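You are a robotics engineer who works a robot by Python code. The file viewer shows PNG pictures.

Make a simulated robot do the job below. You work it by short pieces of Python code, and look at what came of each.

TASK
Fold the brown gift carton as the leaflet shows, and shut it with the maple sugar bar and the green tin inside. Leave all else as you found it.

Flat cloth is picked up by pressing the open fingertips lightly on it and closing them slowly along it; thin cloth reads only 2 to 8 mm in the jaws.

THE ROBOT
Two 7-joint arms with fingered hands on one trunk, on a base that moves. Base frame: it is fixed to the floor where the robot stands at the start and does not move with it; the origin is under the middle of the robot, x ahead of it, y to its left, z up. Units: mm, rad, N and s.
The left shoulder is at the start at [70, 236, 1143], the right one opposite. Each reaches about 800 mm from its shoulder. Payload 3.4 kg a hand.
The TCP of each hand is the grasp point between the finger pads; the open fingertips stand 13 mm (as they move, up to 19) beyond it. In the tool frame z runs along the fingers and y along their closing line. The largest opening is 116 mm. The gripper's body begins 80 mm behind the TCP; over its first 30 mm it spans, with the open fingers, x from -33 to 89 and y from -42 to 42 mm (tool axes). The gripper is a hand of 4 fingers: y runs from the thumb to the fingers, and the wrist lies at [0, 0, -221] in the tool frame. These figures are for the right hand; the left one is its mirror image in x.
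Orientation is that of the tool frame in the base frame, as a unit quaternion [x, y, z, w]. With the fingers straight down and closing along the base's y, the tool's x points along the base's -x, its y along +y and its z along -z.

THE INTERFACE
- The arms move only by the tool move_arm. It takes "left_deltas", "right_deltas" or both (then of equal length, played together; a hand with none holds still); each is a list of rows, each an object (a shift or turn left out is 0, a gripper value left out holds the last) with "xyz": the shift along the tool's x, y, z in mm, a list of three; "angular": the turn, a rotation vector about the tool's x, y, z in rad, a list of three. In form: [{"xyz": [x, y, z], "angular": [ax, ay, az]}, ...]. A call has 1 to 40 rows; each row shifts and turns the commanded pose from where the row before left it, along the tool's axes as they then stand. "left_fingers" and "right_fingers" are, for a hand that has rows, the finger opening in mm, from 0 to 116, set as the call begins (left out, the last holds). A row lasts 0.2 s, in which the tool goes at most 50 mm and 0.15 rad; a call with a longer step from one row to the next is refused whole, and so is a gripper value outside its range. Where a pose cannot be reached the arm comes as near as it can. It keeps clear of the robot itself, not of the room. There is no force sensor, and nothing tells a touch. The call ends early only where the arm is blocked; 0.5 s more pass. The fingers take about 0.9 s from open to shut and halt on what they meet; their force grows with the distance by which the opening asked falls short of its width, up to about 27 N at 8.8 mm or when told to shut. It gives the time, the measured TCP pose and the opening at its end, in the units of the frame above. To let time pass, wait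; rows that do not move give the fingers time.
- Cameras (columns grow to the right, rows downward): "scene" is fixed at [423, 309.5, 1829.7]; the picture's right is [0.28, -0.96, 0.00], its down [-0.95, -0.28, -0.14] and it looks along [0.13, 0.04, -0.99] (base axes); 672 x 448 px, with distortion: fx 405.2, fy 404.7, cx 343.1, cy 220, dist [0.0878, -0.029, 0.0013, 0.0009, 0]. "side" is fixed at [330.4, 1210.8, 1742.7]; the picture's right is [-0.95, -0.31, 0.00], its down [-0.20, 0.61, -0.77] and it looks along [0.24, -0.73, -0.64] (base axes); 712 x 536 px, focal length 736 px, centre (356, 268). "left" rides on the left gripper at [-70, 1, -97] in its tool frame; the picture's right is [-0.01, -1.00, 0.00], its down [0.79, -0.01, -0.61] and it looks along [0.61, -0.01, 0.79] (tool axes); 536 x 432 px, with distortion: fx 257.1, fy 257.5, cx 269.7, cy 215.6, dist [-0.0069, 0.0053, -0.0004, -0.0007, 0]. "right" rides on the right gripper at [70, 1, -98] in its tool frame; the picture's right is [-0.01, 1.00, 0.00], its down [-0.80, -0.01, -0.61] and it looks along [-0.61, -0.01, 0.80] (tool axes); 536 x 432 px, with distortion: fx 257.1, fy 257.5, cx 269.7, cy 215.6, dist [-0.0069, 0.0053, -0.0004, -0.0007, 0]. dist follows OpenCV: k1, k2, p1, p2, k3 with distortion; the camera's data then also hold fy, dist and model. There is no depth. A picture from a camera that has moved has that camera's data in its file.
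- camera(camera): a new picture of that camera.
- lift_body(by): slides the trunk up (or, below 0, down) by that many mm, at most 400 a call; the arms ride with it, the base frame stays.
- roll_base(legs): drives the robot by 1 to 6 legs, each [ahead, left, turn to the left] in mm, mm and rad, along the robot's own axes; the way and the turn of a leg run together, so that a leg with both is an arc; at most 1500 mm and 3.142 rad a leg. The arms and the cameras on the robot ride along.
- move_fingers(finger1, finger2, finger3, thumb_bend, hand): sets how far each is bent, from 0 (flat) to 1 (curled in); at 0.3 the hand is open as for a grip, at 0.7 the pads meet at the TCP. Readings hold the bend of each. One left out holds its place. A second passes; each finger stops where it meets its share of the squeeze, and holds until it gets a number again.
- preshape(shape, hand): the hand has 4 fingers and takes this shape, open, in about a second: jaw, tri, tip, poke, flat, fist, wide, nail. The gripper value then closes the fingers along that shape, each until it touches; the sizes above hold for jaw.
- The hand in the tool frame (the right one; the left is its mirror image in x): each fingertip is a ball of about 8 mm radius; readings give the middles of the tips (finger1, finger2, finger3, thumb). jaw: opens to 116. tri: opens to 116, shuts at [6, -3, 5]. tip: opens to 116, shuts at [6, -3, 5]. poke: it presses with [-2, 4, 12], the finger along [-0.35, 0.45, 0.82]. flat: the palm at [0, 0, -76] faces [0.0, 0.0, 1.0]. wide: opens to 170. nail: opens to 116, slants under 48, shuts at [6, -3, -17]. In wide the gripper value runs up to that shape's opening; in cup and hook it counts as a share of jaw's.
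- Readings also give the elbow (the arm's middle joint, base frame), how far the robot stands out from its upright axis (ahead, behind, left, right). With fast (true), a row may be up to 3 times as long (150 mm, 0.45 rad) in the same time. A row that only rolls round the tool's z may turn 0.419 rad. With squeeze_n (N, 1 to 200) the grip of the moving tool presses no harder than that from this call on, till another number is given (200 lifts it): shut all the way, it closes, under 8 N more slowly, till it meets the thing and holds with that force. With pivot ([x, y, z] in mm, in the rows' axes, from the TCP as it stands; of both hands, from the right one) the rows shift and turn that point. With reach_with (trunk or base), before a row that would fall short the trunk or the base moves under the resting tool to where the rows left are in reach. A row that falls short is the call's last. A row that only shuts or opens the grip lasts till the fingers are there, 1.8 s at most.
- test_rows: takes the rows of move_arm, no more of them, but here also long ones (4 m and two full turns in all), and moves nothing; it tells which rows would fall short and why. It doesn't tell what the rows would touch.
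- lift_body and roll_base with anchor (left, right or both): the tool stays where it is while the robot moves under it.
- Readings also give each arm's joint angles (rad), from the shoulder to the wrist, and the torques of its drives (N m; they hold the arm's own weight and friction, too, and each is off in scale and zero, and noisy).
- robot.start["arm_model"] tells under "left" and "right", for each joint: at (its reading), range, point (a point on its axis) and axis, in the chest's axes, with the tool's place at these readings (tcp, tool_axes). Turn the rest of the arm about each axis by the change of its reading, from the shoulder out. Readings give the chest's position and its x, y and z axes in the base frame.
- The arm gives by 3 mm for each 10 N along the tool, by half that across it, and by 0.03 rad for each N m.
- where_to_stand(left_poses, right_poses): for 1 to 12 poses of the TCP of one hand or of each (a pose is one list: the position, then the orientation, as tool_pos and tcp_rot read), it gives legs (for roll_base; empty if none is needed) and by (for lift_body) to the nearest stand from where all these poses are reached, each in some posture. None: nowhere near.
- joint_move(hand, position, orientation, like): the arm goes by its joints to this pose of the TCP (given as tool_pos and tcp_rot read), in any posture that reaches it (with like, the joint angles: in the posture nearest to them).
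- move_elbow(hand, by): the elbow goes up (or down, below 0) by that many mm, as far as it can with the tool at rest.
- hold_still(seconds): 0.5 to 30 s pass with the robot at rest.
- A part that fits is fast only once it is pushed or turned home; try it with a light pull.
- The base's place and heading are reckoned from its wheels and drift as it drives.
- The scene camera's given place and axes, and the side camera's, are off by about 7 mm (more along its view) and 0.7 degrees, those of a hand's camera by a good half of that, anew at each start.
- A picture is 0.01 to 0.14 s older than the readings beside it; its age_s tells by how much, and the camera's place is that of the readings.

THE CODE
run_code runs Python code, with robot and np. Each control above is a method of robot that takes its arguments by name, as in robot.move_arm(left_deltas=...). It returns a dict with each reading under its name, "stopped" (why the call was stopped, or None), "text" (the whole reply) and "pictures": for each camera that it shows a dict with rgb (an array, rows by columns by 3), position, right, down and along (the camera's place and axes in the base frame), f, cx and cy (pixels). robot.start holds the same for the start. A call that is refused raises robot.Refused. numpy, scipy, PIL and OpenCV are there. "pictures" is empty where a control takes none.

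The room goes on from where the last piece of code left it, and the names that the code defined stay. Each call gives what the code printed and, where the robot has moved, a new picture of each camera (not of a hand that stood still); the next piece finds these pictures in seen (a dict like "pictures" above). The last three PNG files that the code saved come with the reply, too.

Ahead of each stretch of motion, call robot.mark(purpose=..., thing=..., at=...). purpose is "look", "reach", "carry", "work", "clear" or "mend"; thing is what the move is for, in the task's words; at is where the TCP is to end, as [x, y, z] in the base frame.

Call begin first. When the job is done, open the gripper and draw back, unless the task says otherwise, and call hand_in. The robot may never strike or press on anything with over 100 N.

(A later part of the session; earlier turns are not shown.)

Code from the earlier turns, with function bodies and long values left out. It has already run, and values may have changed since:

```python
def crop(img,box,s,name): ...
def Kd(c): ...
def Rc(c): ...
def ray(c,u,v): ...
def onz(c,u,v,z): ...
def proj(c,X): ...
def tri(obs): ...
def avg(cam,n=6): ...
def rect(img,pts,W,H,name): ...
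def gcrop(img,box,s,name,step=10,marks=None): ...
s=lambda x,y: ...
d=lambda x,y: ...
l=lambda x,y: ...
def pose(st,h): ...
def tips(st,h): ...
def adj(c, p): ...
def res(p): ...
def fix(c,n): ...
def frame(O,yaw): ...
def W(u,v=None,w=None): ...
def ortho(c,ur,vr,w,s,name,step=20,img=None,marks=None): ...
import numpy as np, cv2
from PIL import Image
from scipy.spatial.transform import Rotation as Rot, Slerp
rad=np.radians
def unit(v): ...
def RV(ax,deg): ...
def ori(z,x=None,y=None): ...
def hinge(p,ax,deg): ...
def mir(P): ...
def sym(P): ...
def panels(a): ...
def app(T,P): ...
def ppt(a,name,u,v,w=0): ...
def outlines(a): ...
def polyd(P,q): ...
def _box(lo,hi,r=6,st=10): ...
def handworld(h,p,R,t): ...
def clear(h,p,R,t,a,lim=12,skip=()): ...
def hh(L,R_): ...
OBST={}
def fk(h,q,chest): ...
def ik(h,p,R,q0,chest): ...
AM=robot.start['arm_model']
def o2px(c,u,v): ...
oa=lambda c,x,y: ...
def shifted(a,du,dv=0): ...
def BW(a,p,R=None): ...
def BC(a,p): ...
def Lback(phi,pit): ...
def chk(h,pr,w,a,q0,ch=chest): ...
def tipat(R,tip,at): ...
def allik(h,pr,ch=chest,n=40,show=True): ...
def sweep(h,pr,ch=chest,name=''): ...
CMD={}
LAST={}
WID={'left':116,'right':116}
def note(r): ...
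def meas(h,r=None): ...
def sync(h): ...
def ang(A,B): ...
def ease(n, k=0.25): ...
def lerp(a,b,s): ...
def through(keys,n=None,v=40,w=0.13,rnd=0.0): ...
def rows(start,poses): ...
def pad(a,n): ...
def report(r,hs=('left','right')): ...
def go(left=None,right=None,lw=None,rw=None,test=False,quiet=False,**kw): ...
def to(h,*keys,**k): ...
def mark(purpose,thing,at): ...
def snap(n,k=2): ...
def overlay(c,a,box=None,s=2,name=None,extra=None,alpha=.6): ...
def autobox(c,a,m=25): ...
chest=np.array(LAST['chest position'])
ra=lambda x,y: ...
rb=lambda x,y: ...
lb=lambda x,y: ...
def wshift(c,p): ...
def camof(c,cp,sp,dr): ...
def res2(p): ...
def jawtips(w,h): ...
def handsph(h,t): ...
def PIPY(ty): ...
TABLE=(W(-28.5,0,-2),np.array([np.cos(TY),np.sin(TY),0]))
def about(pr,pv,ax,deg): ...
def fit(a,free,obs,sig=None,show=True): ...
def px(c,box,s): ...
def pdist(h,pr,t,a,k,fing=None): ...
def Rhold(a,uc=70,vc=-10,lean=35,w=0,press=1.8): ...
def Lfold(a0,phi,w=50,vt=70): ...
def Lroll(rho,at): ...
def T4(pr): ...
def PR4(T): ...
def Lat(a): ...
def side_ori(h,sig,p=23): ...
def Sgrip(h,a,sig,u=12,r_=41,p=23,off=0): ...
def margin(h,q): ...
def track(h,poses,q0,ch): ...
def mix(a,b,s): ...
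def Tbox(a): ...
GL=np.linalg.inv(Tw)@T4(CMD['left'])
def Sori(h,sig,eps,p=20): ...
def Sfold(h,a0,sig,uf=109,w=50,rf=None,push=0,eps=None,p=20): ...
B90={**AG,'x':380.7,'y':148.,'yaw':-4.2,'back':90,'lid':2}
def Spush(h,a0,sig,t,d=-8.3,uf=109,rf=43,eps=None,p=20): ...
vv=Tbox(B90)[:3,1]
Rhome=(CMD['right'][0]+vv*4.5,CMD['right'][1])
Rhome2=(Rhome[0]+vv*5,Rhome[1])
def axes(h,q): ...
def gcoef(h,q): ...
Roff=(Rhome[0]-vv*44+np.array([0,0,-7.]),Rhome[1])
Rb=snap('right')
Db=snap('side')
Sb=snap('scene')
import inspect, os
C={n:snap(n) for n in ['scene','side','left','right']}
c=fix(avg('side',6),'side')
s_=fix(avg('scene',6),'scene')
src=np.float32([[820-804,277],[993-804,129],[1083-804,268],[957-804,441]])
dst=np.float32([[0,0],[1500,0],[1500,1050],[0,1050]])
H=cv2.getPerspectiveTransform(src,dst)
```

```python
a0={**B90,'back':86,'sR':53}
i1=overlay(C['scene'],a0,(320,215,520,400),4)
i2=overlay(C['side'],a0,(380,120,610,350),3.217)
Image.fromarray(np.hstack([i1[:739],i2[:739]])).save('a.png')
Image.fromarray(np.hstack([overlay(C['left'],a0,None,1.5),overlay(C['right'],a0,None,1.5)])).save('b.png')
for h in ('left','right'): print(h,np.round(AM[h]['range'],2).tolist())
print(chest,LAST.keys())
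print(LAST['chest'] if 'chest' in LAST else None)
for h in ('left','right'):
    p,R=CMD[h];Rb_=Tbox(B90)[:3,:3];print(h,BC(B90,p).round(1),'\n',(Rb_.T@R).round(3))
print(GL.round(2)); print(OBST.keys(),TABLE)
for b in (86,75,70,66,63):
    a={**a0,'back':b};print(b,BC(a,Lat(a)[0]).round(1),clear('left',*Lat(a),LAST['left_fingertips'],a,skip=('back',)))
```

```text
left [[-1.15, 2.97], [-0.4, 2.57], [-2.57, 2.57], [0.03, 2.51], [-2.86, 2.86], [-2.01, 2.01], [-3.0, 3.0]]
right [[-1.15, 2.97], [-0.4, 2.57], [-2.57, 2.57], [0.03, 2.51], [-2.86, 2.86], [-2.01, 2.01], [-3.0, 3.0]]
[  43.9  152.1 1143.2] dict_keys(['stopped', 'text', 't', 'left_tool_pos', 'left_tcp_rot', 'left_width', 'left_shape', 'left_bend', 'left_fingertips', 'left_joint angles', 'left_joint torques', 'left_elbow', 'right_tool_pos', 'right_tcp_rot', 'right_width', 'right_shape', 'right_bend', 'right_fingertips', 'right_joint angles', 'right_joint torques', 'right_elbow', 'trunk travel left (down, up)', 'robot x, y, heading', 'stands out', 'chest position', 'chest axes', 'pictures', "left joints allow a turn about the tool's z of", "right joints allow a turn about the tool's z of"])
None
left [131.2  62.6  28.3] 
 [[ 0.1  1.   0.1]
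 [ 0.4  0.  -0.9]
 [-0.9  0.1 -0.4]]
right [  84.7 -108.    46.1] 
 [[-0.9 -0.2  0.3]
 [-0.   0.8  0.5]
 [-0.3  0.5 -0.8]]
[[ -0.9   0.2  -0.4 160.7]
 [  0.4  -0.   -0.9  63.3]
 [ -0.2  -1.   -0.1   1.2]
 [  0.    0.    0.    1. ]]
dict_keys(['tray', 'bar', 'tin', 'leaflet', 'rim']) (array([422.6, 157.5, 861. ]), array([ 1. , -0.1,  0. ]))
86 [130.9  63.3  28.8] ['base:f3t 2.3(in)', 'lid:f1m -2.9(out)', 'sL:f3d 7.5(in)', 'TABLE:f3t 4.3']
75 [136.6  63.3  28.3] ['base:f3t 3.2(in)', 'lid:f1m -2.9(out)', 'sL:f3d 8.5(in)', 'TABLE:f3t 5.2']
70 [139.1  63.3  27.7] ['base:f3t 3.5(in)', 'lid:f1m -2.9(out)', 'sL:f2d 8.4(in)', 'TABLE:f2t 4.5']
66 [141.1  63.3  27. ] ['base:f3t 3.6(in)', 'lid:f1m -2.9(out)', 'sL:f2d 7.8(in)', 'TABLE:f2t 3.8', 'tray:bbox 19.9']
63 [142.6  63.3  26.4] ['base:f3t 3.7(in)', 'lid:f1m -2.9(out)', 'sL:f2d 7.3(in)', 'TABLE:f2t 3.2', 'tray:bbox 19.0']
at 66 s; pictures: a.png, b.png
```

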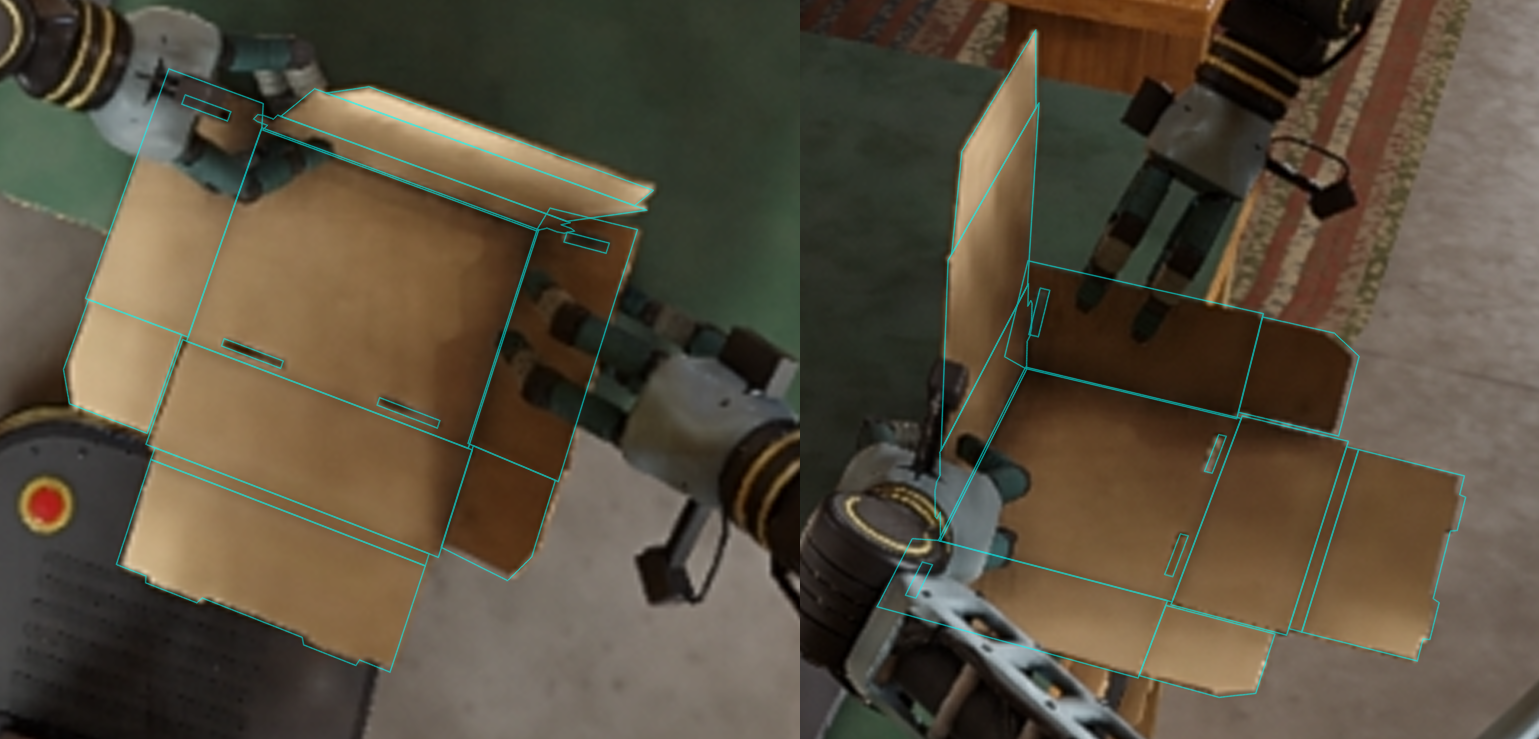

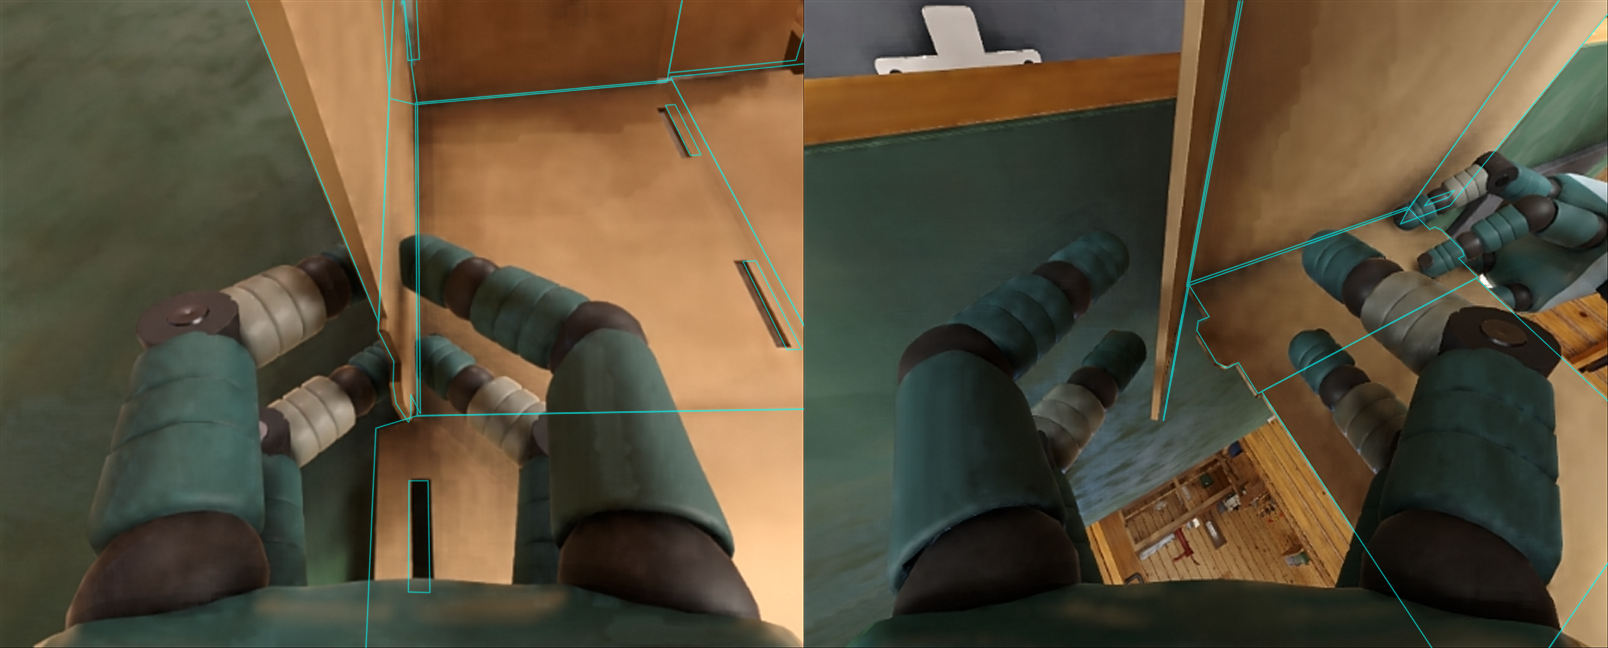

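```python
src5='''
def cpose(a,P,Rcar,tip):
    """world pose that puts the tool point tip at carton point P"""
    B=Tbox(a);R=B[:3,:3]@Rcar;return app(B,P)-R@np.array(tip,float),R
def cpt(a,panel,u,v,w): return app(panels(a)[panel],[u,v,w])
def chestnow(): return np.array(LAST['chest position'],float)
def sim(L=None,R=None,lw=None,rw=None,A=None,lim=6,every=1,q0=None,skip=(),show=True,start=None):
    n=max(len(x) for x in (L,R) if x is not None);st=start or CMD
    P={'left':pad(L or [st['left']],n),'right':pad(R or [st['right']],n)};Wd={'left':lw,'right':rw}
    q=dict(q0) if q0 else {h:np.array(LAST[h+'_joint angles']) for h in P}
    for i in range(n):
        a=A[min(i,len(A)-1)] if isinstance(A,list) else A;s='%2d'%i;w={}
        for h in P:
            w[h]=Wd[h] if Wd[h] is not None else WID[h]
            if isinstance(w[h],list): w[h]=w[h][min(i,len(w[h])-1)]
            if (L if h=='left' else R) is None: continue
            q[h],e=ik(h,*P[h][i],q[h],chestnow())
            s+=' %s q[%s]%s %s'%(h[0].upper(),' '.join('%.1f'%x for x in q[h]),' ERR%.0f'%e if e>3 else '',clear(h,*P[h][i],w[h],a,lim,skip))
        d=hh((*P['left'][i],w['left']),(*P['right'][i],w['right']))
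        if d[0]<35: s+=' HH%s'%(d,)
        if show and (i%every==0 or i==n-1): print(s)
    return q
def ramp(w0,w1,n=40,k=4): return [w0+(w1-w0)*min(1,(i+.5)/k) for i in range(n)]
def back(pr,d): return pr[0]-pr[1][:,2]*d,pr[1]
def mv(pr,a,du=0,dv=0,dw=0): return pr[0]+Tbox(a)[:3,:3]@np.array([du,dv,dw],float),pr[1]
def errs(h):
    p,R=meas(h);return (p-CMD[h][0]).round(1),np.degrees(Rot.from_matrix(R@CMD[h][1].T).as_rotvec()).round(1)
'''
open('lib5.py','w').write(src5);exec(src5)
from scipy.optimize import brentq
def Lflat(beta,dz=0,uf=76,v=40,w=100,gap=0):
    a={**B90,'back':beta};F=np.array([uf,v,8.]);D=w+16
    r=brentq(lambda r:np.linalg.norm(cpt(a,'back',131+r,v,8+gap)-F)-D,20,200)
    d=unit(cpt(a,'back',131+r,v,8+gap)-F);th=np.arctan2(d[2],d[0])
    return cpose(a,F+[0,0,dz],ori([np.sin(th),0,-np.cos(th)],y=d),[0,-D/2,5])
def Rside(sig,tau=None,r=None,off=0,u=78,a=None):
    a={**(a or B90),'sR':sig}
    if tau is None: tau=np.interp(sig,[53,90,135,180],[38,31,19,2])
    if r is None: r=np.interp(sig,[53,180],[56,51])
    t=rad(tau);return cpose(a,cpt(a,'sR',u,-86-r,-11-off),ori([0,np.sin(t),-np.cos(t)],x=[0,-1,0]),[-19,0,5])
a63={**a0,'back':63}
L1=to('left',*[Lat({**a0,'back':b}) for b in (80,73,66)],w=.1)
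Lo=Lat({**a0,'back':63});Lo2=back(Lo,66)
Lpl=Lflat(63,gap=4)
Lv1=(BW(B90,[95,135,85],np.eye(3))[0],lerp(Lo,Lpl,.3)[1])
Lv2=(back(Lpl,45)[0]+Tbox(B90)[:3,1]*25,lerp(Lo,Lpl,.9)[1])
L2=through([L1[-1],back(Lo,15),Lo2],n=3)
L3=through([Lo2,Lv1,Lv2,back(Lpl,12)],rnd=.8)
Rpre=Rside(53,off=7)
Ro1=back(CMD['right'],42)
Ro2=(BW(B90,[78,-185,75],np.eye(3))[0],lerp(Ro1,Rpre,.6)[1])
R1=to('right',Ro1,n=len(L1))
R23=through([Ro1,Ro2,Rpre],n=len(L2)+len(L3),rnd=.8)
print(len(L1),len(L2),len(L3))
q=sim(L1+L2+L3,R1+R23,[4]*len(L1)+[24]*3+ramp(24,100),50,[a0]+[{**a0,'back':b} for b in (80,72,66)]+[a63],lim=7)
```

```text
4 3 14
 0 L q[0.7 0.7 -0.8 1.6 2.0 -1.1 0.2] ['base:f3t 0.8(in)', 'back:f1m -1.4(out)', 'lid:f1m 2.0(out)', 'TABLE:f3t 2.8'] R q[1.9 1.2 -2.1 2.4 -1.8 0.7 2.7] []
 1 L q[0.7 0.7 -0.8 1.5 2.0 -1.2 0.3] ['base:f3t 1.6(in)', 'back:f1m -1.6(out)', 'lid:f1m 1.8(out)', 'TABLE:f2t 2.3'] R q[1.9 1.3 -2.1 2.4 -1.7 0.7 2.7] []
 2 L q[0.8 0.7 -0.9 1.4 2.1 -1.2 0.4] ['base:f3t 2.1(in)', 'back:f1m -3.7(out)', 'lid:f1m 0.2(out)', 'TABLE:f2t 0.8'] R q[1.9 1.3 -2.1 2.4 -1.7 0.7 2.6] []
 3 L q[0.8 0.6 -0.9 1.4 2.1 -1.3 0.4] ['base:f3t 2.5(in)', 'back:f1m -5.8(out)', 'lid:f1m -1.2(out)', 'sL:f2m 6.4(in)', 'TABLE:f2t -0.1'] R q[1.9 1.3 -2.0 2.4 -1.6 0.8 2.6] []
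 4 L q[0.8 0.7 -0.9 1.3 2.1 -1.3 0.4] ['back:f1m 3.0(out)', 'lid:f1d 3.3(out)', 'TABLE:f2t 4.2'] R q[1.9 1.4 -2.0 2.4 -1.6 0.8 2.6] []
 5 L q[0.8 0.7 -0.8 1.3 2.1 -1.4 0.4] ['back:f1t 4.6(out)', 'lid:f1t 5.3(out)'] R q[1.9 1.4 -2.0 2.4 -1.6 0.8 2.5] []
 6 L q[0.8 0.7 -0.8 1.3 2.2 -1.4 0.4] [] R q[1.9 1.4 -2.0 2.4 -1.5 0.8 2.3] []
 7 L q[0.8 0.7 -0.8 1.4 2.1 -1.4 0.4] [] R q[1.9 1.4 -2.0 2.4 -1.5 0.8 2.2] []
 8 L q[0.8 0.8 -0.8 1.5 2.1 -1.3 0.5] [] R q[1.9 1.4 -2.0 2.3 -1.4 0.8 2.0] []
 9 L q[0.8 0.9 -0.8 1.7 2.0 -1.3 0.5] [] R q[1.9 1.5 -2.0 2.3 -1.4 0.8 1.8] []
10 L q[0.8 1.0 -0.8 1.8 1.9 -1.2 0.6] [] R q[1.9 1.5 -2.0 2.3 -1.3 0.8 1.6] []
11 L q[0.8 1.1 -0.8 2.0 1.8 -1.2 0.7] [] R q[1.9 1.5 -2.0 2.3 -1.2 0.8 1.5] []
12 L q[0.9 1.1 -0.9 2.1 1.6 -1.2 0.9] [] R q[1.9 1.5 -2.0 2.2 -1.2 0.9 1.3] []
13 L q[0.9 1.0 -0.9 2.2 1.5 -1.2 1.0] [] R q[1.9 1.5 -2.0 2.2 -1.2 0.9 1.2] []
14 L q[0.9 1.0 -0.9 2.3 1.3 -1.2 1.1] [] R q[1.9 1.4 -2.0 2.2 -1.1 0.9 1.1] []
15 L q[1.0 0.9 -1.0 2.3 1.1 -1.3 1.2] [] R q[1.8 1.4 -2.0 2.2 -1.1 0.9 1.0] []
16 L q[1.0 0.8 -1.1 2.4 0.9 -1.5 1.3] [] R q[1.8 1.4 -2.0 2.1 -1.1 0.8 0.9] []
17 L q[1.1 0.7 -1.2 2.4 0.8 -1.6 1.4] [] R q[1.8 1.3 -2.0 2.1 -1.1 0.8 0.8] ['sR:f2t 4.8(out)']
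18 L q[1.1 0.6 -1.3 2.3 0.6 -1.7 1.4] [] R q[1.8 1.3 -2.0 2.1 -1.1 0.8 0.7] ['sR:f2t 5.2(out)']
19 L q[1.1 0.5 -1.4 2.3 0.5 -1.7 1.4] [] R q[1.8 1.3 -2.0 2.1 -1.1 0.8 0.6] ['sR:f2d 7.0(out)', 'TABLE:f4t 6.0']
20 L q[1.1 0.5 -1.4 2.2 0.5 -1.7 1.4] [] R q[1.8 1.3 -2.0 2.1 -1.1 0.8 0.6] ['TABLE:f1t 4.1']
at 66 s; pictures: none, as the robot has not moved
```

```python
Rpre=Rside(53,off=6,r=58)
R3=through([Ro1,Ro2,mv(Rpre,B90,0,-10,5),Rpre],n=len(L3),rnd=.6)
mx=lambda P,s:max(max(np.linalg.norm(r['xyz'])/50,np.linalg.norm(r['angular'])/.15) for r in rows(s,P))
print(mx(L3,Lo2),mx(R3,Ro1))
n=len(L3)
while max(mx(L3,Lo2),mx(R3,Ro1))>.99:
    n+=1;L3=through([Lo2,Lv1,Lv2,back(Lpl,12)],rnd=.8,n=n);R3=through([Ro1,Ro2,mv(Rpre,B90,0,-10,5),Rpre],n=n,rnd=.6)
sim(None,R3,None,50,a63,lim=7,start={'left':back(Lpl,12),'right':Ro1},every=2)
t=go(L1+L2+L3,R1+[Ro1]*len(L2)+R3,test=True)
```

```text
0.8700398922780889 0.8266336388100702
 0 R q[1.9 1.4 -2.0 2.4 -1.6 0.8 2.5] []
 2 R q[1.9 1.4 -2.0 2.4 -1.5 0.8 2.2] []
 4 R q[1.9 1.5 -2.0 2.3 -1.3 0.8 1.8] []
 6 R q[1.9 1.5 -2.0 2.2 -1.2 0.9 1.4] []
 8 R q[1.9 1.4 -2.0 2.2 -1.1 0.9 1.1] []
10 R q[1.8 1.4 -2.0 2.1 -1.1 0.9 0.8] []
12 R q[1.8 1.3 -2.0 2.1 -1.1 0.9 0.6] []
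13 R q[1.8 1.3 -2.0 2.1 -1.1 0.8 0.6] ['sR:f2d 7.0(out)', 'TABLE:f1t 6.3']
21 rows: every row is in reach
left fingertips at the last pose, as now bent (base frame): [[497.0, 160.0, 929.0], [495.0, 199.0, 926.0], [486.0, 199.0, 917.0], [487.0, 161.0, 921.0]]
right fingertips at the last pose, as now bent (base frame): [[413.0, -20.0, 877.0], [415.0, 9.0, 900.0], [481.0, 5.0, 899.0], [478.0, -25.0, 877.0]]
at 66 s; pictures: scene, side
```

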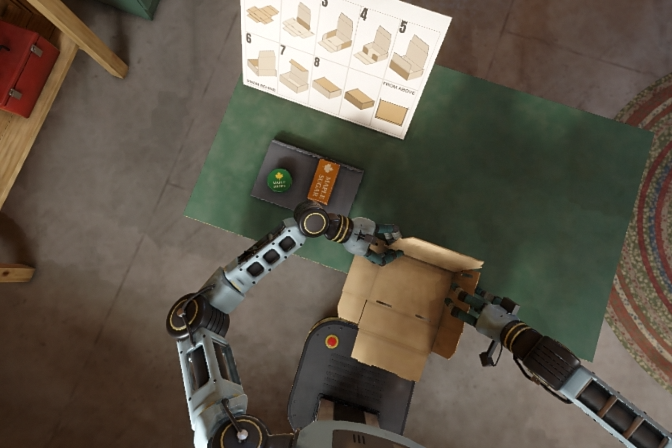

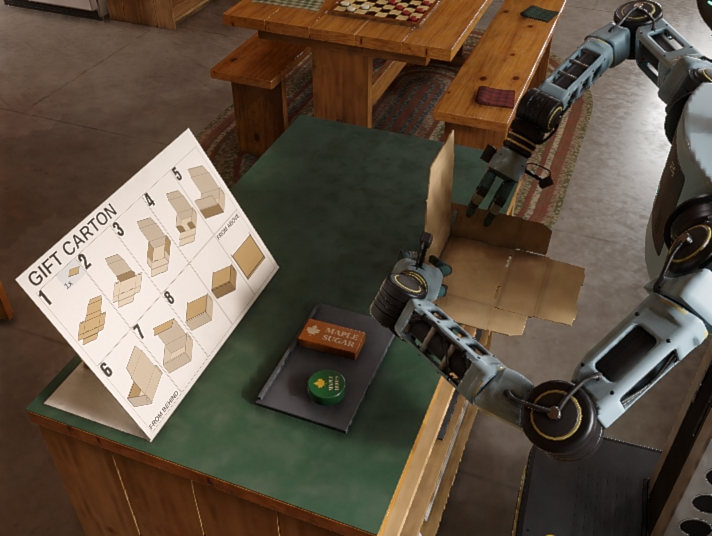

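```python
mark('work','carton back wall',L1[-1][0])
go(L1,R1,quiet=True)
mark('clear','carton back wall',Lo2[0])
r=go(left=through([L1[-1],back(Lo,15),Lo2],n=5),lw=26)
C={n:snap(n) for n in ['scene','side','left','right']}
i1=overlay(C['scene'],a63,(320,190,540,400),3.5)
i2=overlay(C['side'],a63,(360,120,610,350),3.2)
Image.fromarray(np.hstack([i1[:735],i2[:735]])).save('a.png')
Image.fromarray(np.hstack([overlay(C['left'],a63,None,1.5),overlay(C['right'],a63,None,1.5)])).save('b.png')
```

```text
t 68.9 stopped None
left [541.3 260.6 918.5] err (array([1.53, 0.76, 2.52]), array([-0.23,  0.04,  0.05])) w 28.5 q [0.845, 0.717, -0.843, 1.307, 2.166, -1.422, 0.41] tq [12.82, 3.04, 5.64, 4.37, 0.85, -0.05, 0.08] 
   tips [[-18.6, 25.0, 3.9], [19.0, 20.9, 5.1], [19.0, -21.2, 5.4], [-18.3, -21.0, 3.9]] bend [0.59, 0.61, 0.61, 0.6] elbow [288.0, 550.5, 1009.8]
right [442.6  10.4 942.6] err (array([-0.97, -1.72,  0.37]), array([-0.02, -0.03, -0.09])) w 50.7 q [1.922, 1.363, -2.035, 2.421, -1.646, 0.775, 2.601] tq [7.53, -2.43, 6.61, 0.73, -0.07, -0.7, 0.03] 
   tips [[18.9, 33.4, 3.8], [-18.7, 33.3, 4.0], [-19.3, -33.2, 5.4], [18.5, -32.9, 4.2]] bend [0.53, 0.53, 0.53, 0.52] elbow [192.0, -348.4, 1158.9]
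at 69 s; pictures: scene, right, left, side, a.png, b.png
```

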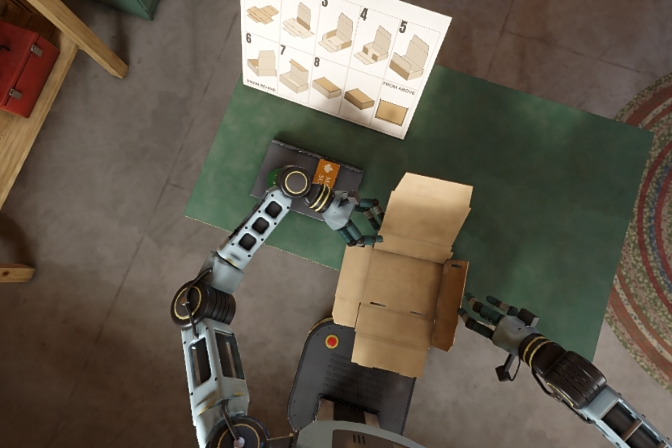

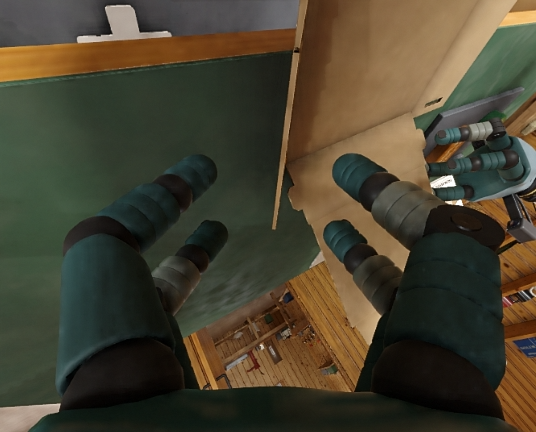

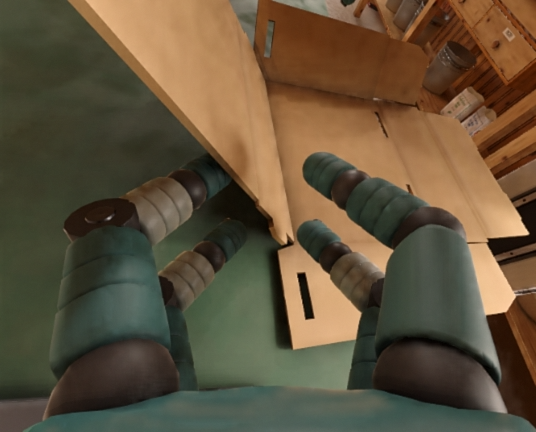

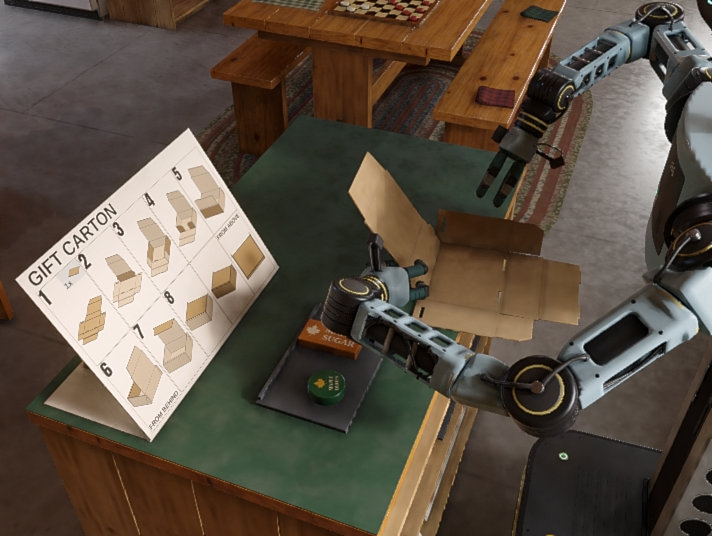

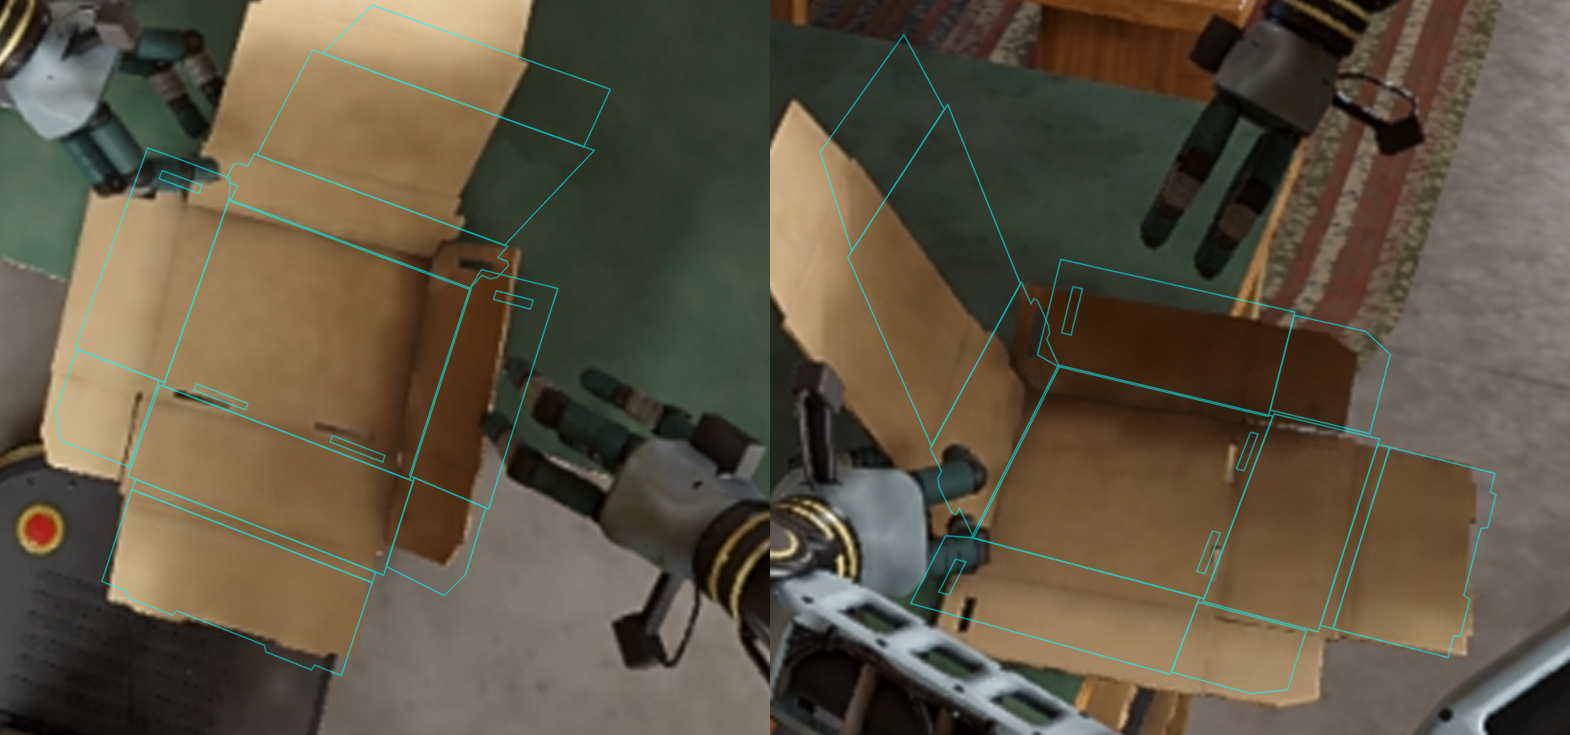

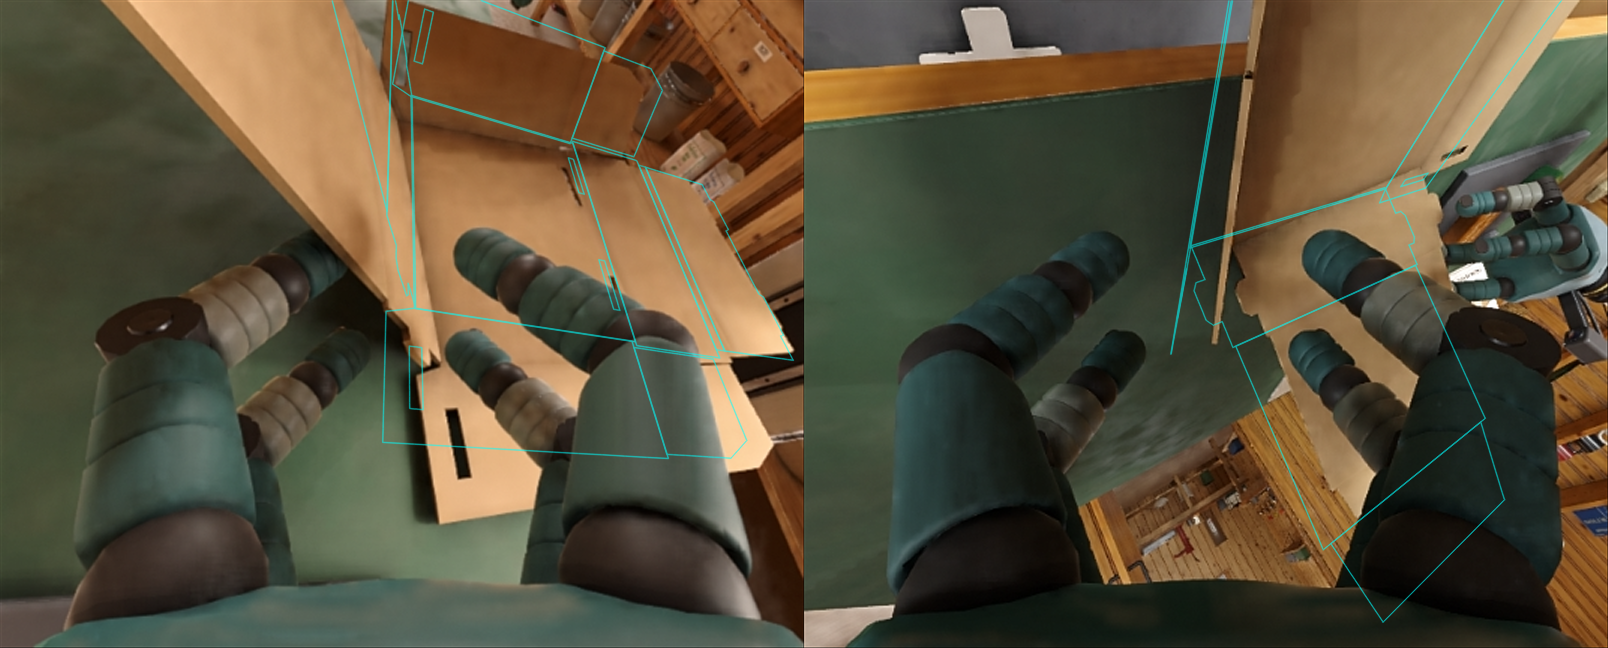

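```python
g={**B90,'x':388,'y':160,'yaw':3,'back':48,'sR':53,'lid':0}
i1=overlay(C['scene'],None,(320,160,500,390),4)
i2=overlay(C['side'],None,(340,140,600,350),4)
Image.fromarray(i1).save('a.png');Image.fromarray(i2).save('b.png')
Image.fromarray(overlay(C['left'],None,(200,0,536,380),3)).save('c.png')
```

```text
at 69 s; pictures: a.png, b.png, c.png
```

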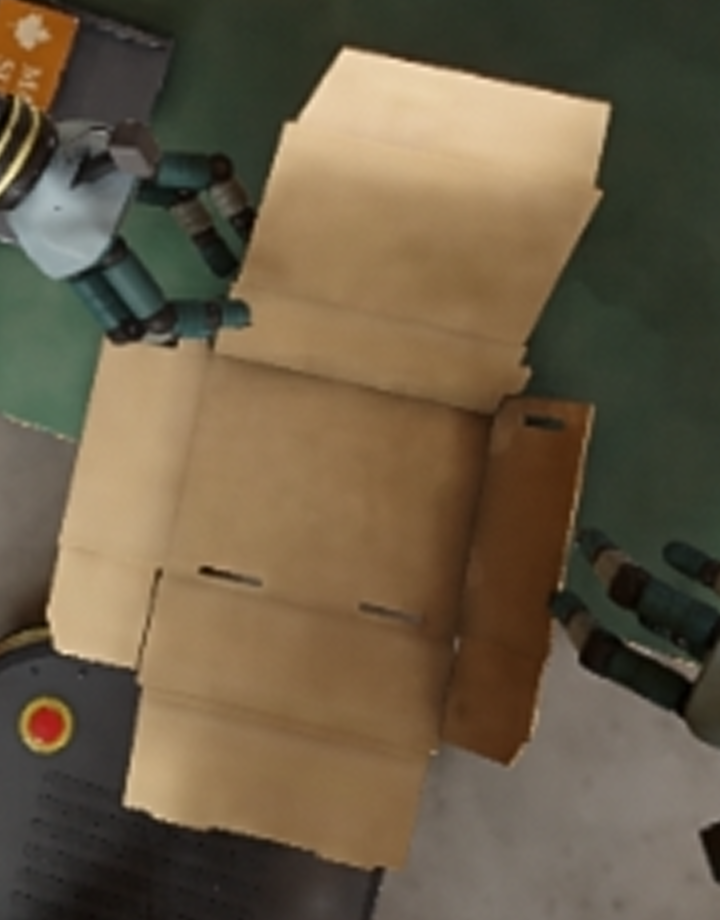

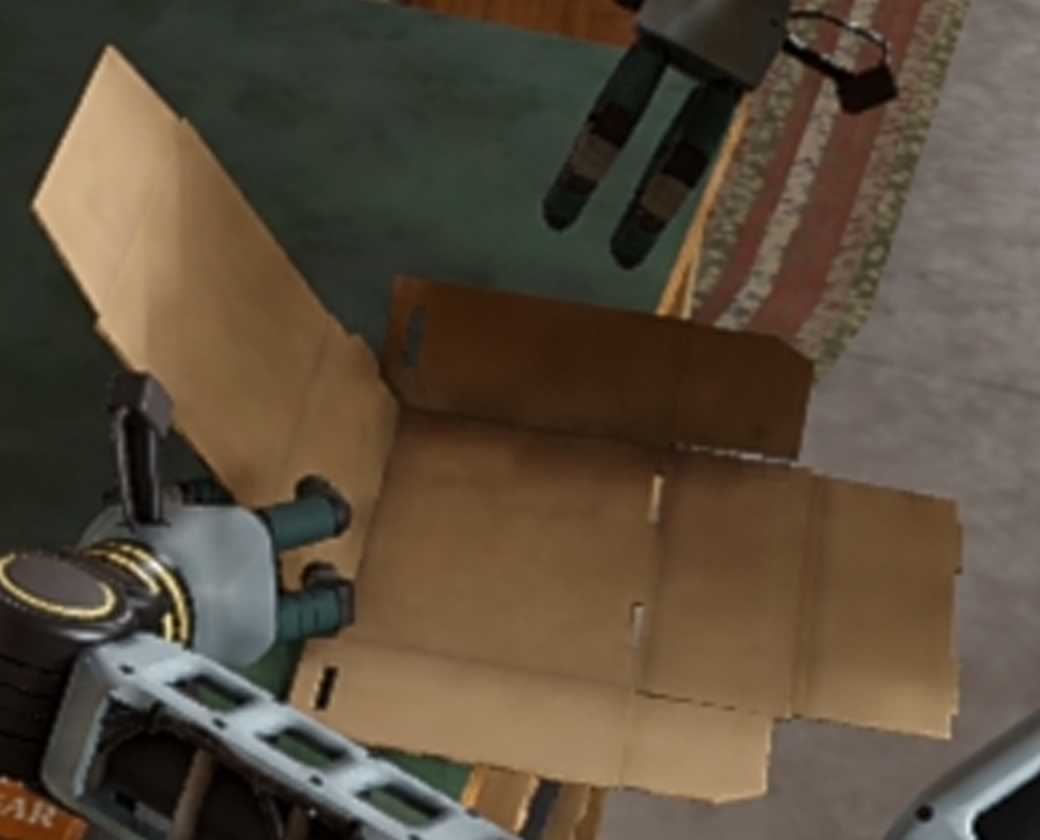

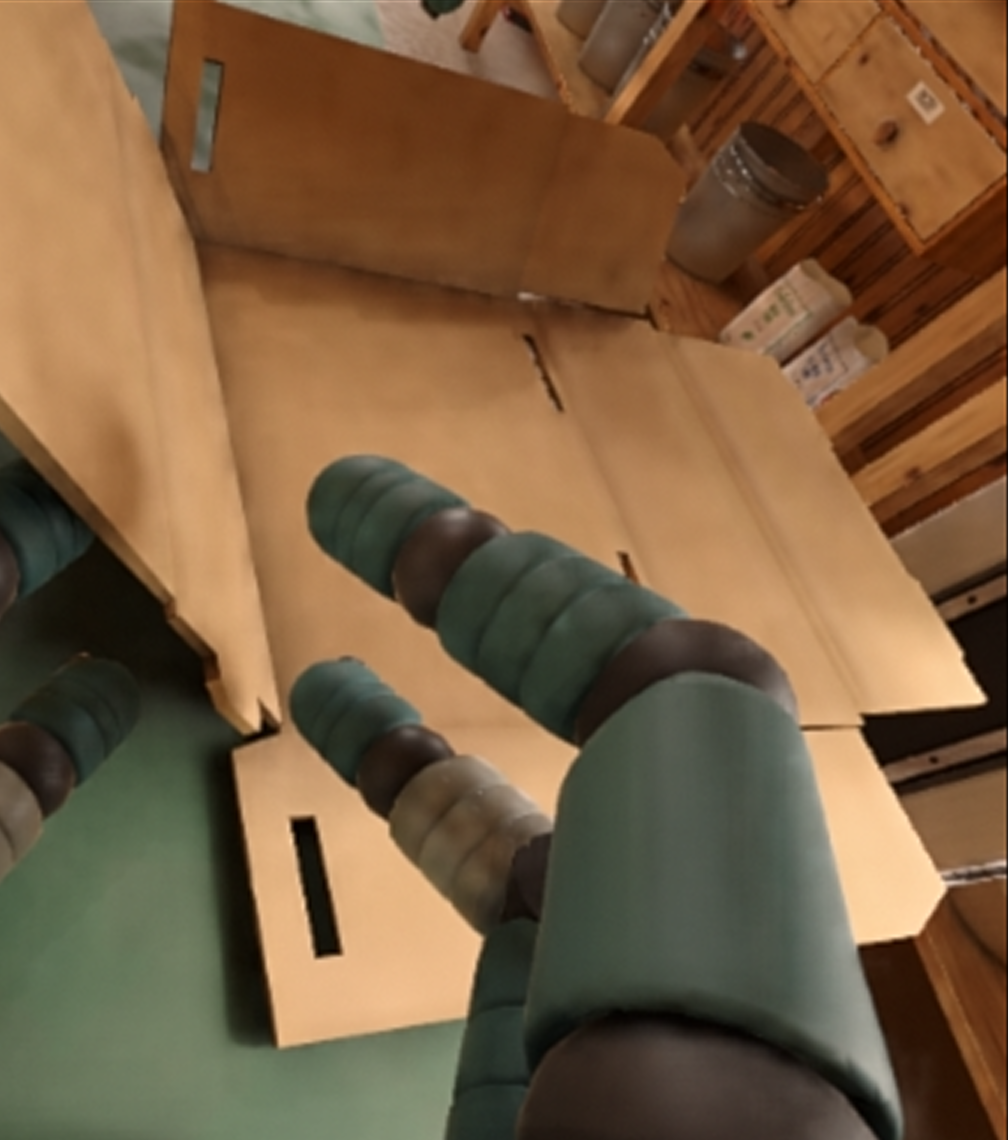

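```python
S=px(C['scene'],(320,160),4);D=px(C['side'],(340,140),4);Lc=px(C['left'],(200,0),3)
obs=[S('tuckL',344,46),S('tuckR',609,102),S('lidL',283,123),S('lidR',602,192),S('sRb',595,404),S('slotL',231,577),S('slotR',391,612),S('inL',123,803),S('inR',404,870),S('eL0',135,668),S('ssR',544,422),
 D('tuckR',110,44),D('tuckL',31,206),D('lidL',96,327),D('lidR',186,119),D('sRb',396,276),D('ssL',327,688),D('ssR',413,338),D('inL',949,738),D('inR',957,501),D('slotR',656,497),D('slotL',637,626),D('eL0',773,718),
 Lc('ssL',316,887),Lc('sLb',279,1047),Lc('sLb0',232,749),Lc('ssR',207,116),Lc('slotR',544,372),Lc('inL',987,702)]
g2=fit({**g,'roll':0,'vedge':-86},['x','y','yaw','back','lid','sR','roll','front','sL','tuck'],obs,{'roll':3,'front':3,'sL':3,'tuck':2,'lid':4})
print(tips(LAST,'left'))
print(clear('left',*meas('left'),LAST['left_fingertips'],g2))
Image.fromarray(np.hstack([overlay(C['left'],g2,None,1.5),overlay(C['right'],g2,None,1.5)])).save('b.png')
```

```text
{'x': '381.6+-0.5', 'y': '159.3+-0.6', 'yaw': '3.6+-0.1', 'back': '53.2+-2.5', 'lid': '-0.2+-3.6', 'sR': '48.1+-1.8', 'roll': '-0.1+-0.2', 'front': '-0.7+-0.3', 'sL': '1.0+-1.4', 'tuck': '-0.2+-1.5'} cam shifts [ 0.1  0.1 -0.1  0.  -0.  -0.2 -1.1 -0.4 -0.6]
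[('tuckL', [-0.8, 0.0]), ('tuckR', [0.0, 0.1]), ('lidL', [-0.2, -0.4]), ('lidR', [0.3, -0.5]), ('sRb', [0.2, 0.0]), ('slotL', [-0.4, -0.2]), ('slotR', [-0.1, 0.3]), ('inL', [0.0, 0.3]), ('inR', [0.3, 0.3]), ('eL0', [0.2, 0.3]), ('ssR', [0.4, 0.2]), ('tuckR', [-0.9, -0.0]), ('tuckL', [0.2, -0.3]), ('lidL', [0.6, -0.5]), ('lidR', [-0.5, -0.5]), ('sRb', [-0.5, -0.6]), ('ssL', [-0.2, 0.8]), ('ssR', [0.2, -0.3]), ('inL', [0.5, 0.1]), ('inR', [0.3, 0.1]), ('slotR', [-0.0, -0.0]), ('slotL', [-0.4, 1.0]), ('eL0', [0.2, 0.2]), ('ssL', [0.5, -0.6]), ('sLb', [-0.2, 0.8]), ('sLb0', [-0.4, -0.2]), ('ssR', [0.2, -0.1]), ('slotR', [-0.2, 0.1]), ('inL', [0.0, 0.3])]
[[568.6 247.2 926.2]
 [556.1 262.7 894. ]
 [515.8 265.5 905.7]
 [524.5 250.7 938.8]]
['back:f3t 9.6(in)', 'lid:f1d 1.5(out)']
at 69 s; pictures: b.png
```

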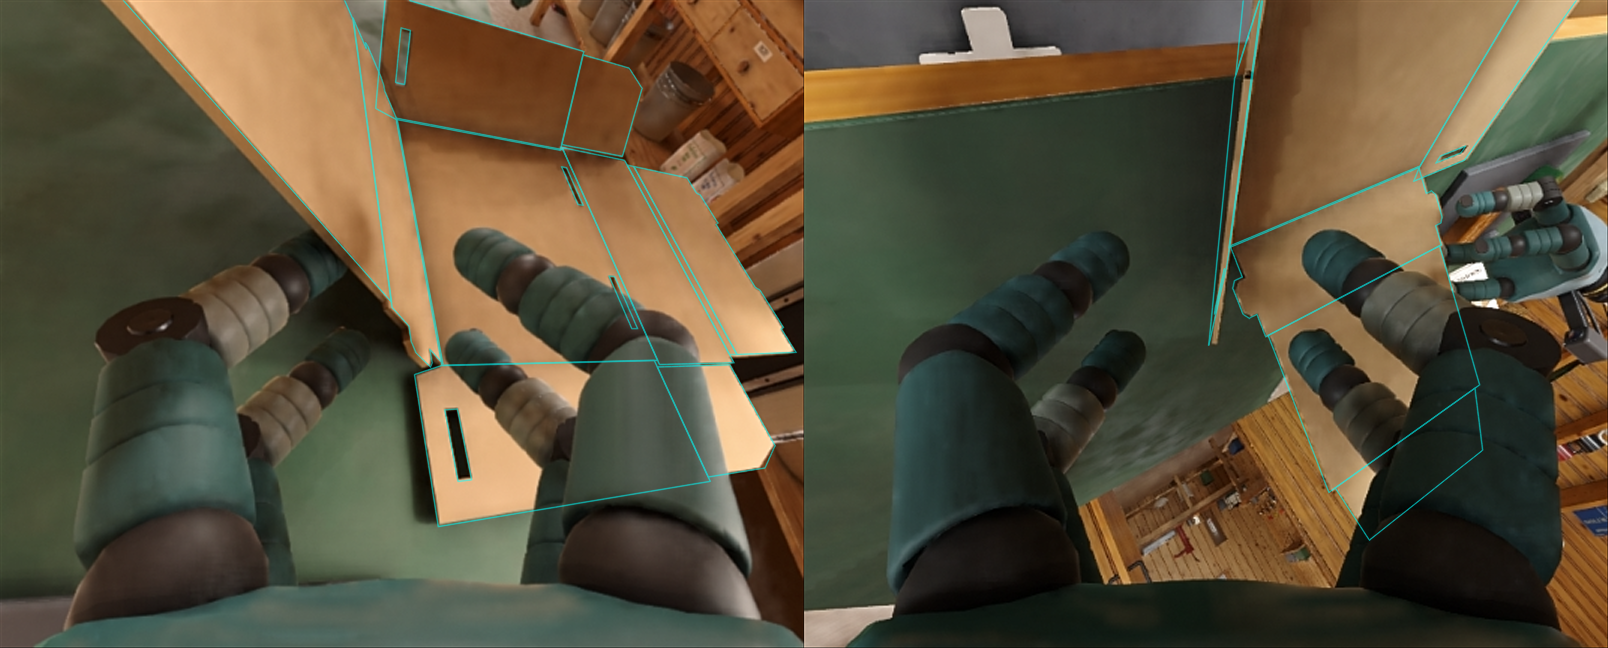

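```python
fs=sorted(os.listdir('pics'));print(len(fs),fs[:10],fs[-10:])
for nm in ['A2','A3','A4','A5','A6','A7','AF','A8','Aend','A9','A10','A11','AG','A12','A13','A14']:
    v=globals().get(nm)
    if isinstance(v,dict): print(nm,{k:round(float(x),1) for k,x in v.items()})
for nm in ['l8','r7','l_','r_','d_','Ra','Rb','Lb']:
    v=globals().get(nm)
    print(nm,type(v), v.get('position') if isinstance(v,dict) else '')
print(BC(B90,Rhome[0]),BC(B90,Rhome2[0]))
```

```text
680 ['000_left.json', '000_left.png', '000_right.json', '000_right.png', '000_scene.json', '000_scene.png', '000_side.json', '000_side.png', '001_left.json', '001_left.png'] ['275_right.json', '275_right.png', '276_left.json', '276_left.png', '276_right.json', '276_right.png', '276_scene.json', '276_scene.png', '276_side.json', '276_side.png']
A2 {'x': 449.2, 'y': 157.1, 'z': 866.2, 'yaw': -3.4, 'edge': -26.0, 'rock': 2.9, 'front': -4.5, 'back': -2.7, 'lid': 0.4}
A3 {'x': 449.0, 'y': 156.5, 'z': 866.0, 'yaw': -3.4, 'edge': -26.0, 'rock': 12.0, 'back': -2.7, 'front': -4.5}
A4 {'x': 458.2, 'y': 152.8, 'z': 863.0, 'yaw': -2.1, 'edge': -20.0, 'rock': 2.7, 'back': 33.6, 'front': 1.2, 'lid': -0.1}
A5 {'x': 458.2, 'y': 152.8, 'z': 863.0, 'yaw': -2.1, 'edge': -20.0, 'rock': 0.0, 'front': 0.0, 'lid': 0.0}
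A6 {'x': 431.3, 'y': 127.2, 'z': 863.0, 'yaw': 11.3, 'edge': -2.0, 'rock': 1.7, 'front': 1.2, 'lid': 0.5, 'back': 54.8}
A7 {'x': 433.7, 'y': 131.4, 'z': 863.0, 'yaw': 10.4, 'edge': -2.0, 'rock': 0.4, 'front': -0.2, 'lid': 4.5, 'back': 65.2}
AF {'x': 382.5, 'y': 150.0, 'z': 863.0, 'yaw': -4.0}
A8 {'x': 428.5, 'y': 139.8, 'z': 863.0, 'yaw': 6.4, 'edge': -2.0, 'rock': 0.0, 'front': 0.0, 'lid': 2.1, 'back': 111.5}
Aend {'x': 384.2, 'y': 150.0, 'z': 863.0, 'yaw': -4.5, 'back': 90.0}
A9 {'x': 382.5, 'y': 150.0, 'z': 863.0, 'yaw': -4.0, 'back': 90.0}
A10 {'x': 367.8, 'y': 150.5, 'z': 863.0, 'yaw': -5.1, 'back': 63.0, 'edge': 55.0, 'rock': 3.1, 'front': -0.4, 'lid': 1.2}
A11 {'x': 379.7, 'y': 142.1, 'z': 862.3, 'yaw': -3.6, 'back': 72.5, 'edge': 42.0, 'rock': 6.8, 'roll': 1.8, 'front': -0.7, 'lid': 1.9}
AG {'x': 381.0, 'y': 146.0, 'z': 863.0, 'yaw': -3.6}
A12 {'x': 379.7, 'y': 142.1, 'z': 862.3, 'yaw': -3.6, 'back': 76.0, 'edge': 42.0, 'rock': 5.5, 'roll': 7.0, 'front': -0.7, 'lid': 1.9, 'vedge': 120.0}
A13 {'x': 380.5, 'y': 148.8, 'z': 862.1, 'yaw': -4.4, 'back': 89.8, 'sR': 63.6, 'lid': 2.1, 'roll': 2.9, 'vedge': 86.0, 'sL': 2.9}
A14 {'x': 380.7, 'y': 148.0, 'z': 863.0, 'yaw': -4.2, 'back': 90.0, 'lid': 2.0, 'sR': 90.0}
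l8 <class 'function'> 
r7 <class 'function'> 
l_ <class 'function'> 
r_ <class 'function'> 
d_ <class 'function'> 
Ra <class 'dict'> [ 321.3  151.7 1122. ]
Rb <class 'dict'> [356.8 -11.3 961.7]
Lb <class 'dict'> [511.1 258.5 992.6]
[ 84.7 -64.   53.1] [ 84.7 -59.   53.1]
at 69 s; pictures: none, as the robot has not moved
```

```python
import json
print(open('pics/275_right.json').read()[:700])
rowsI=[];last=None
for f in fs:
    if f.endswith('_right.json'):
        j=json.load(open('pics/'+f));p=np.array(j['position'])
        if last is None or np.linalg.norm(p-last)>.3: rowsI.append((f[:3],p.round(1).tolist(),j.get('t')));last=p
for r in rowsI: print(r)
```

```text
{"position": [345.6, -33.9, 996.7], "right": [-0.1128, 0.85, 0.5146], "down": [0.5471, -0.3792, 0.7463], "along": [0.8295, 0.3656, -0.4223], "f": 257.1, "cx": 269.7, "cy": 215.6, "fy": 257.5, "dist": [-0.0069, 0.0053, -0.0004, -0.0007, 0], "model": "radial", "age_s": 0.091}
('000', [278.7, 0.5, 1122.4], None)
('021', [321.3, 151.7, 1122.0], None)
('035', [499.9, 70.4, 1003.8], None)
('049', [497.9, 71.8, 974.7], None)
('053', [438.5, 76.2, 974.0], None)
('061', [418.1, 78.9, 976.3], None)
('073', [401.2, 78.4, 975.3], None)
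('082', [461.4, 75.0, 959.7], None)
('092', [462.3, 74.7, 956.5], None)
('102', [462.6, 73.7, 956.4], None)
('116', [324.7, 154.1, 1023.9], None)
('166', [355.0, -85.0, 950.1], None)
('178', [361.3, 13.9, 972.2], None)
('190', [361.8, 27.1, 970.9], None)
('194', [361.9, 30.1, 971.0], None)
('198', [361.7, 20.8, 971.6], None)
('202', [362.7, 34.3, 971.6], None)
('209', [361.2, 24.0, 971.4], None)
('218', [362.7, 30.9, 971.1], None)
('221', [362.4, 19.0, 970.5], None)
('225', [361.0, 10.4, 972.7], None)
('235', [359.5, -12.7, 963.2], None)
('274', [345.6, -33.9, 996.7], None)
at 69 s; pictures: none, as the robot has not moved
```

```python
def load(i,cam):
    for k in range(i,i+12):
        f='pics/%03d_%s'%(k,cam)
        if os.path.exists(f+'.png'):
            j=json.load(open(f+'.json'));j['rgb']=np.array(Image.open(f+'.png').convert('RGB'))
            for n in ('position','right','down','along'): j[n]=np.array(j[n],float)
            return j
ims=[cv2.resize(load(i,'right')['rgb'][0:330,120:420],None,fx=1.7,fy=1.7,interpolation=cv2.INTER_CUBIC) for i in (190,202,209,221,225,235)]
Image.fromarray(np.vstack([np.hstack(ims[:3]),np.hstack(ims[3:])])).save('a.png')
ims=[cv2.resize(load(i,'scene')['rgb'][235:365,420:520],None,fx=4.5,fy=4.5,interpolation=cv2.INTER_CUBIC) for i in (190,202,209,221,225,235)]
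Image.fromarray(np.vstack([np.hstack(ims[:3]),np.hstack(ims[3:])])).save('b.png')
```

```text
at 69 s; pictures: a.png, b.png
```

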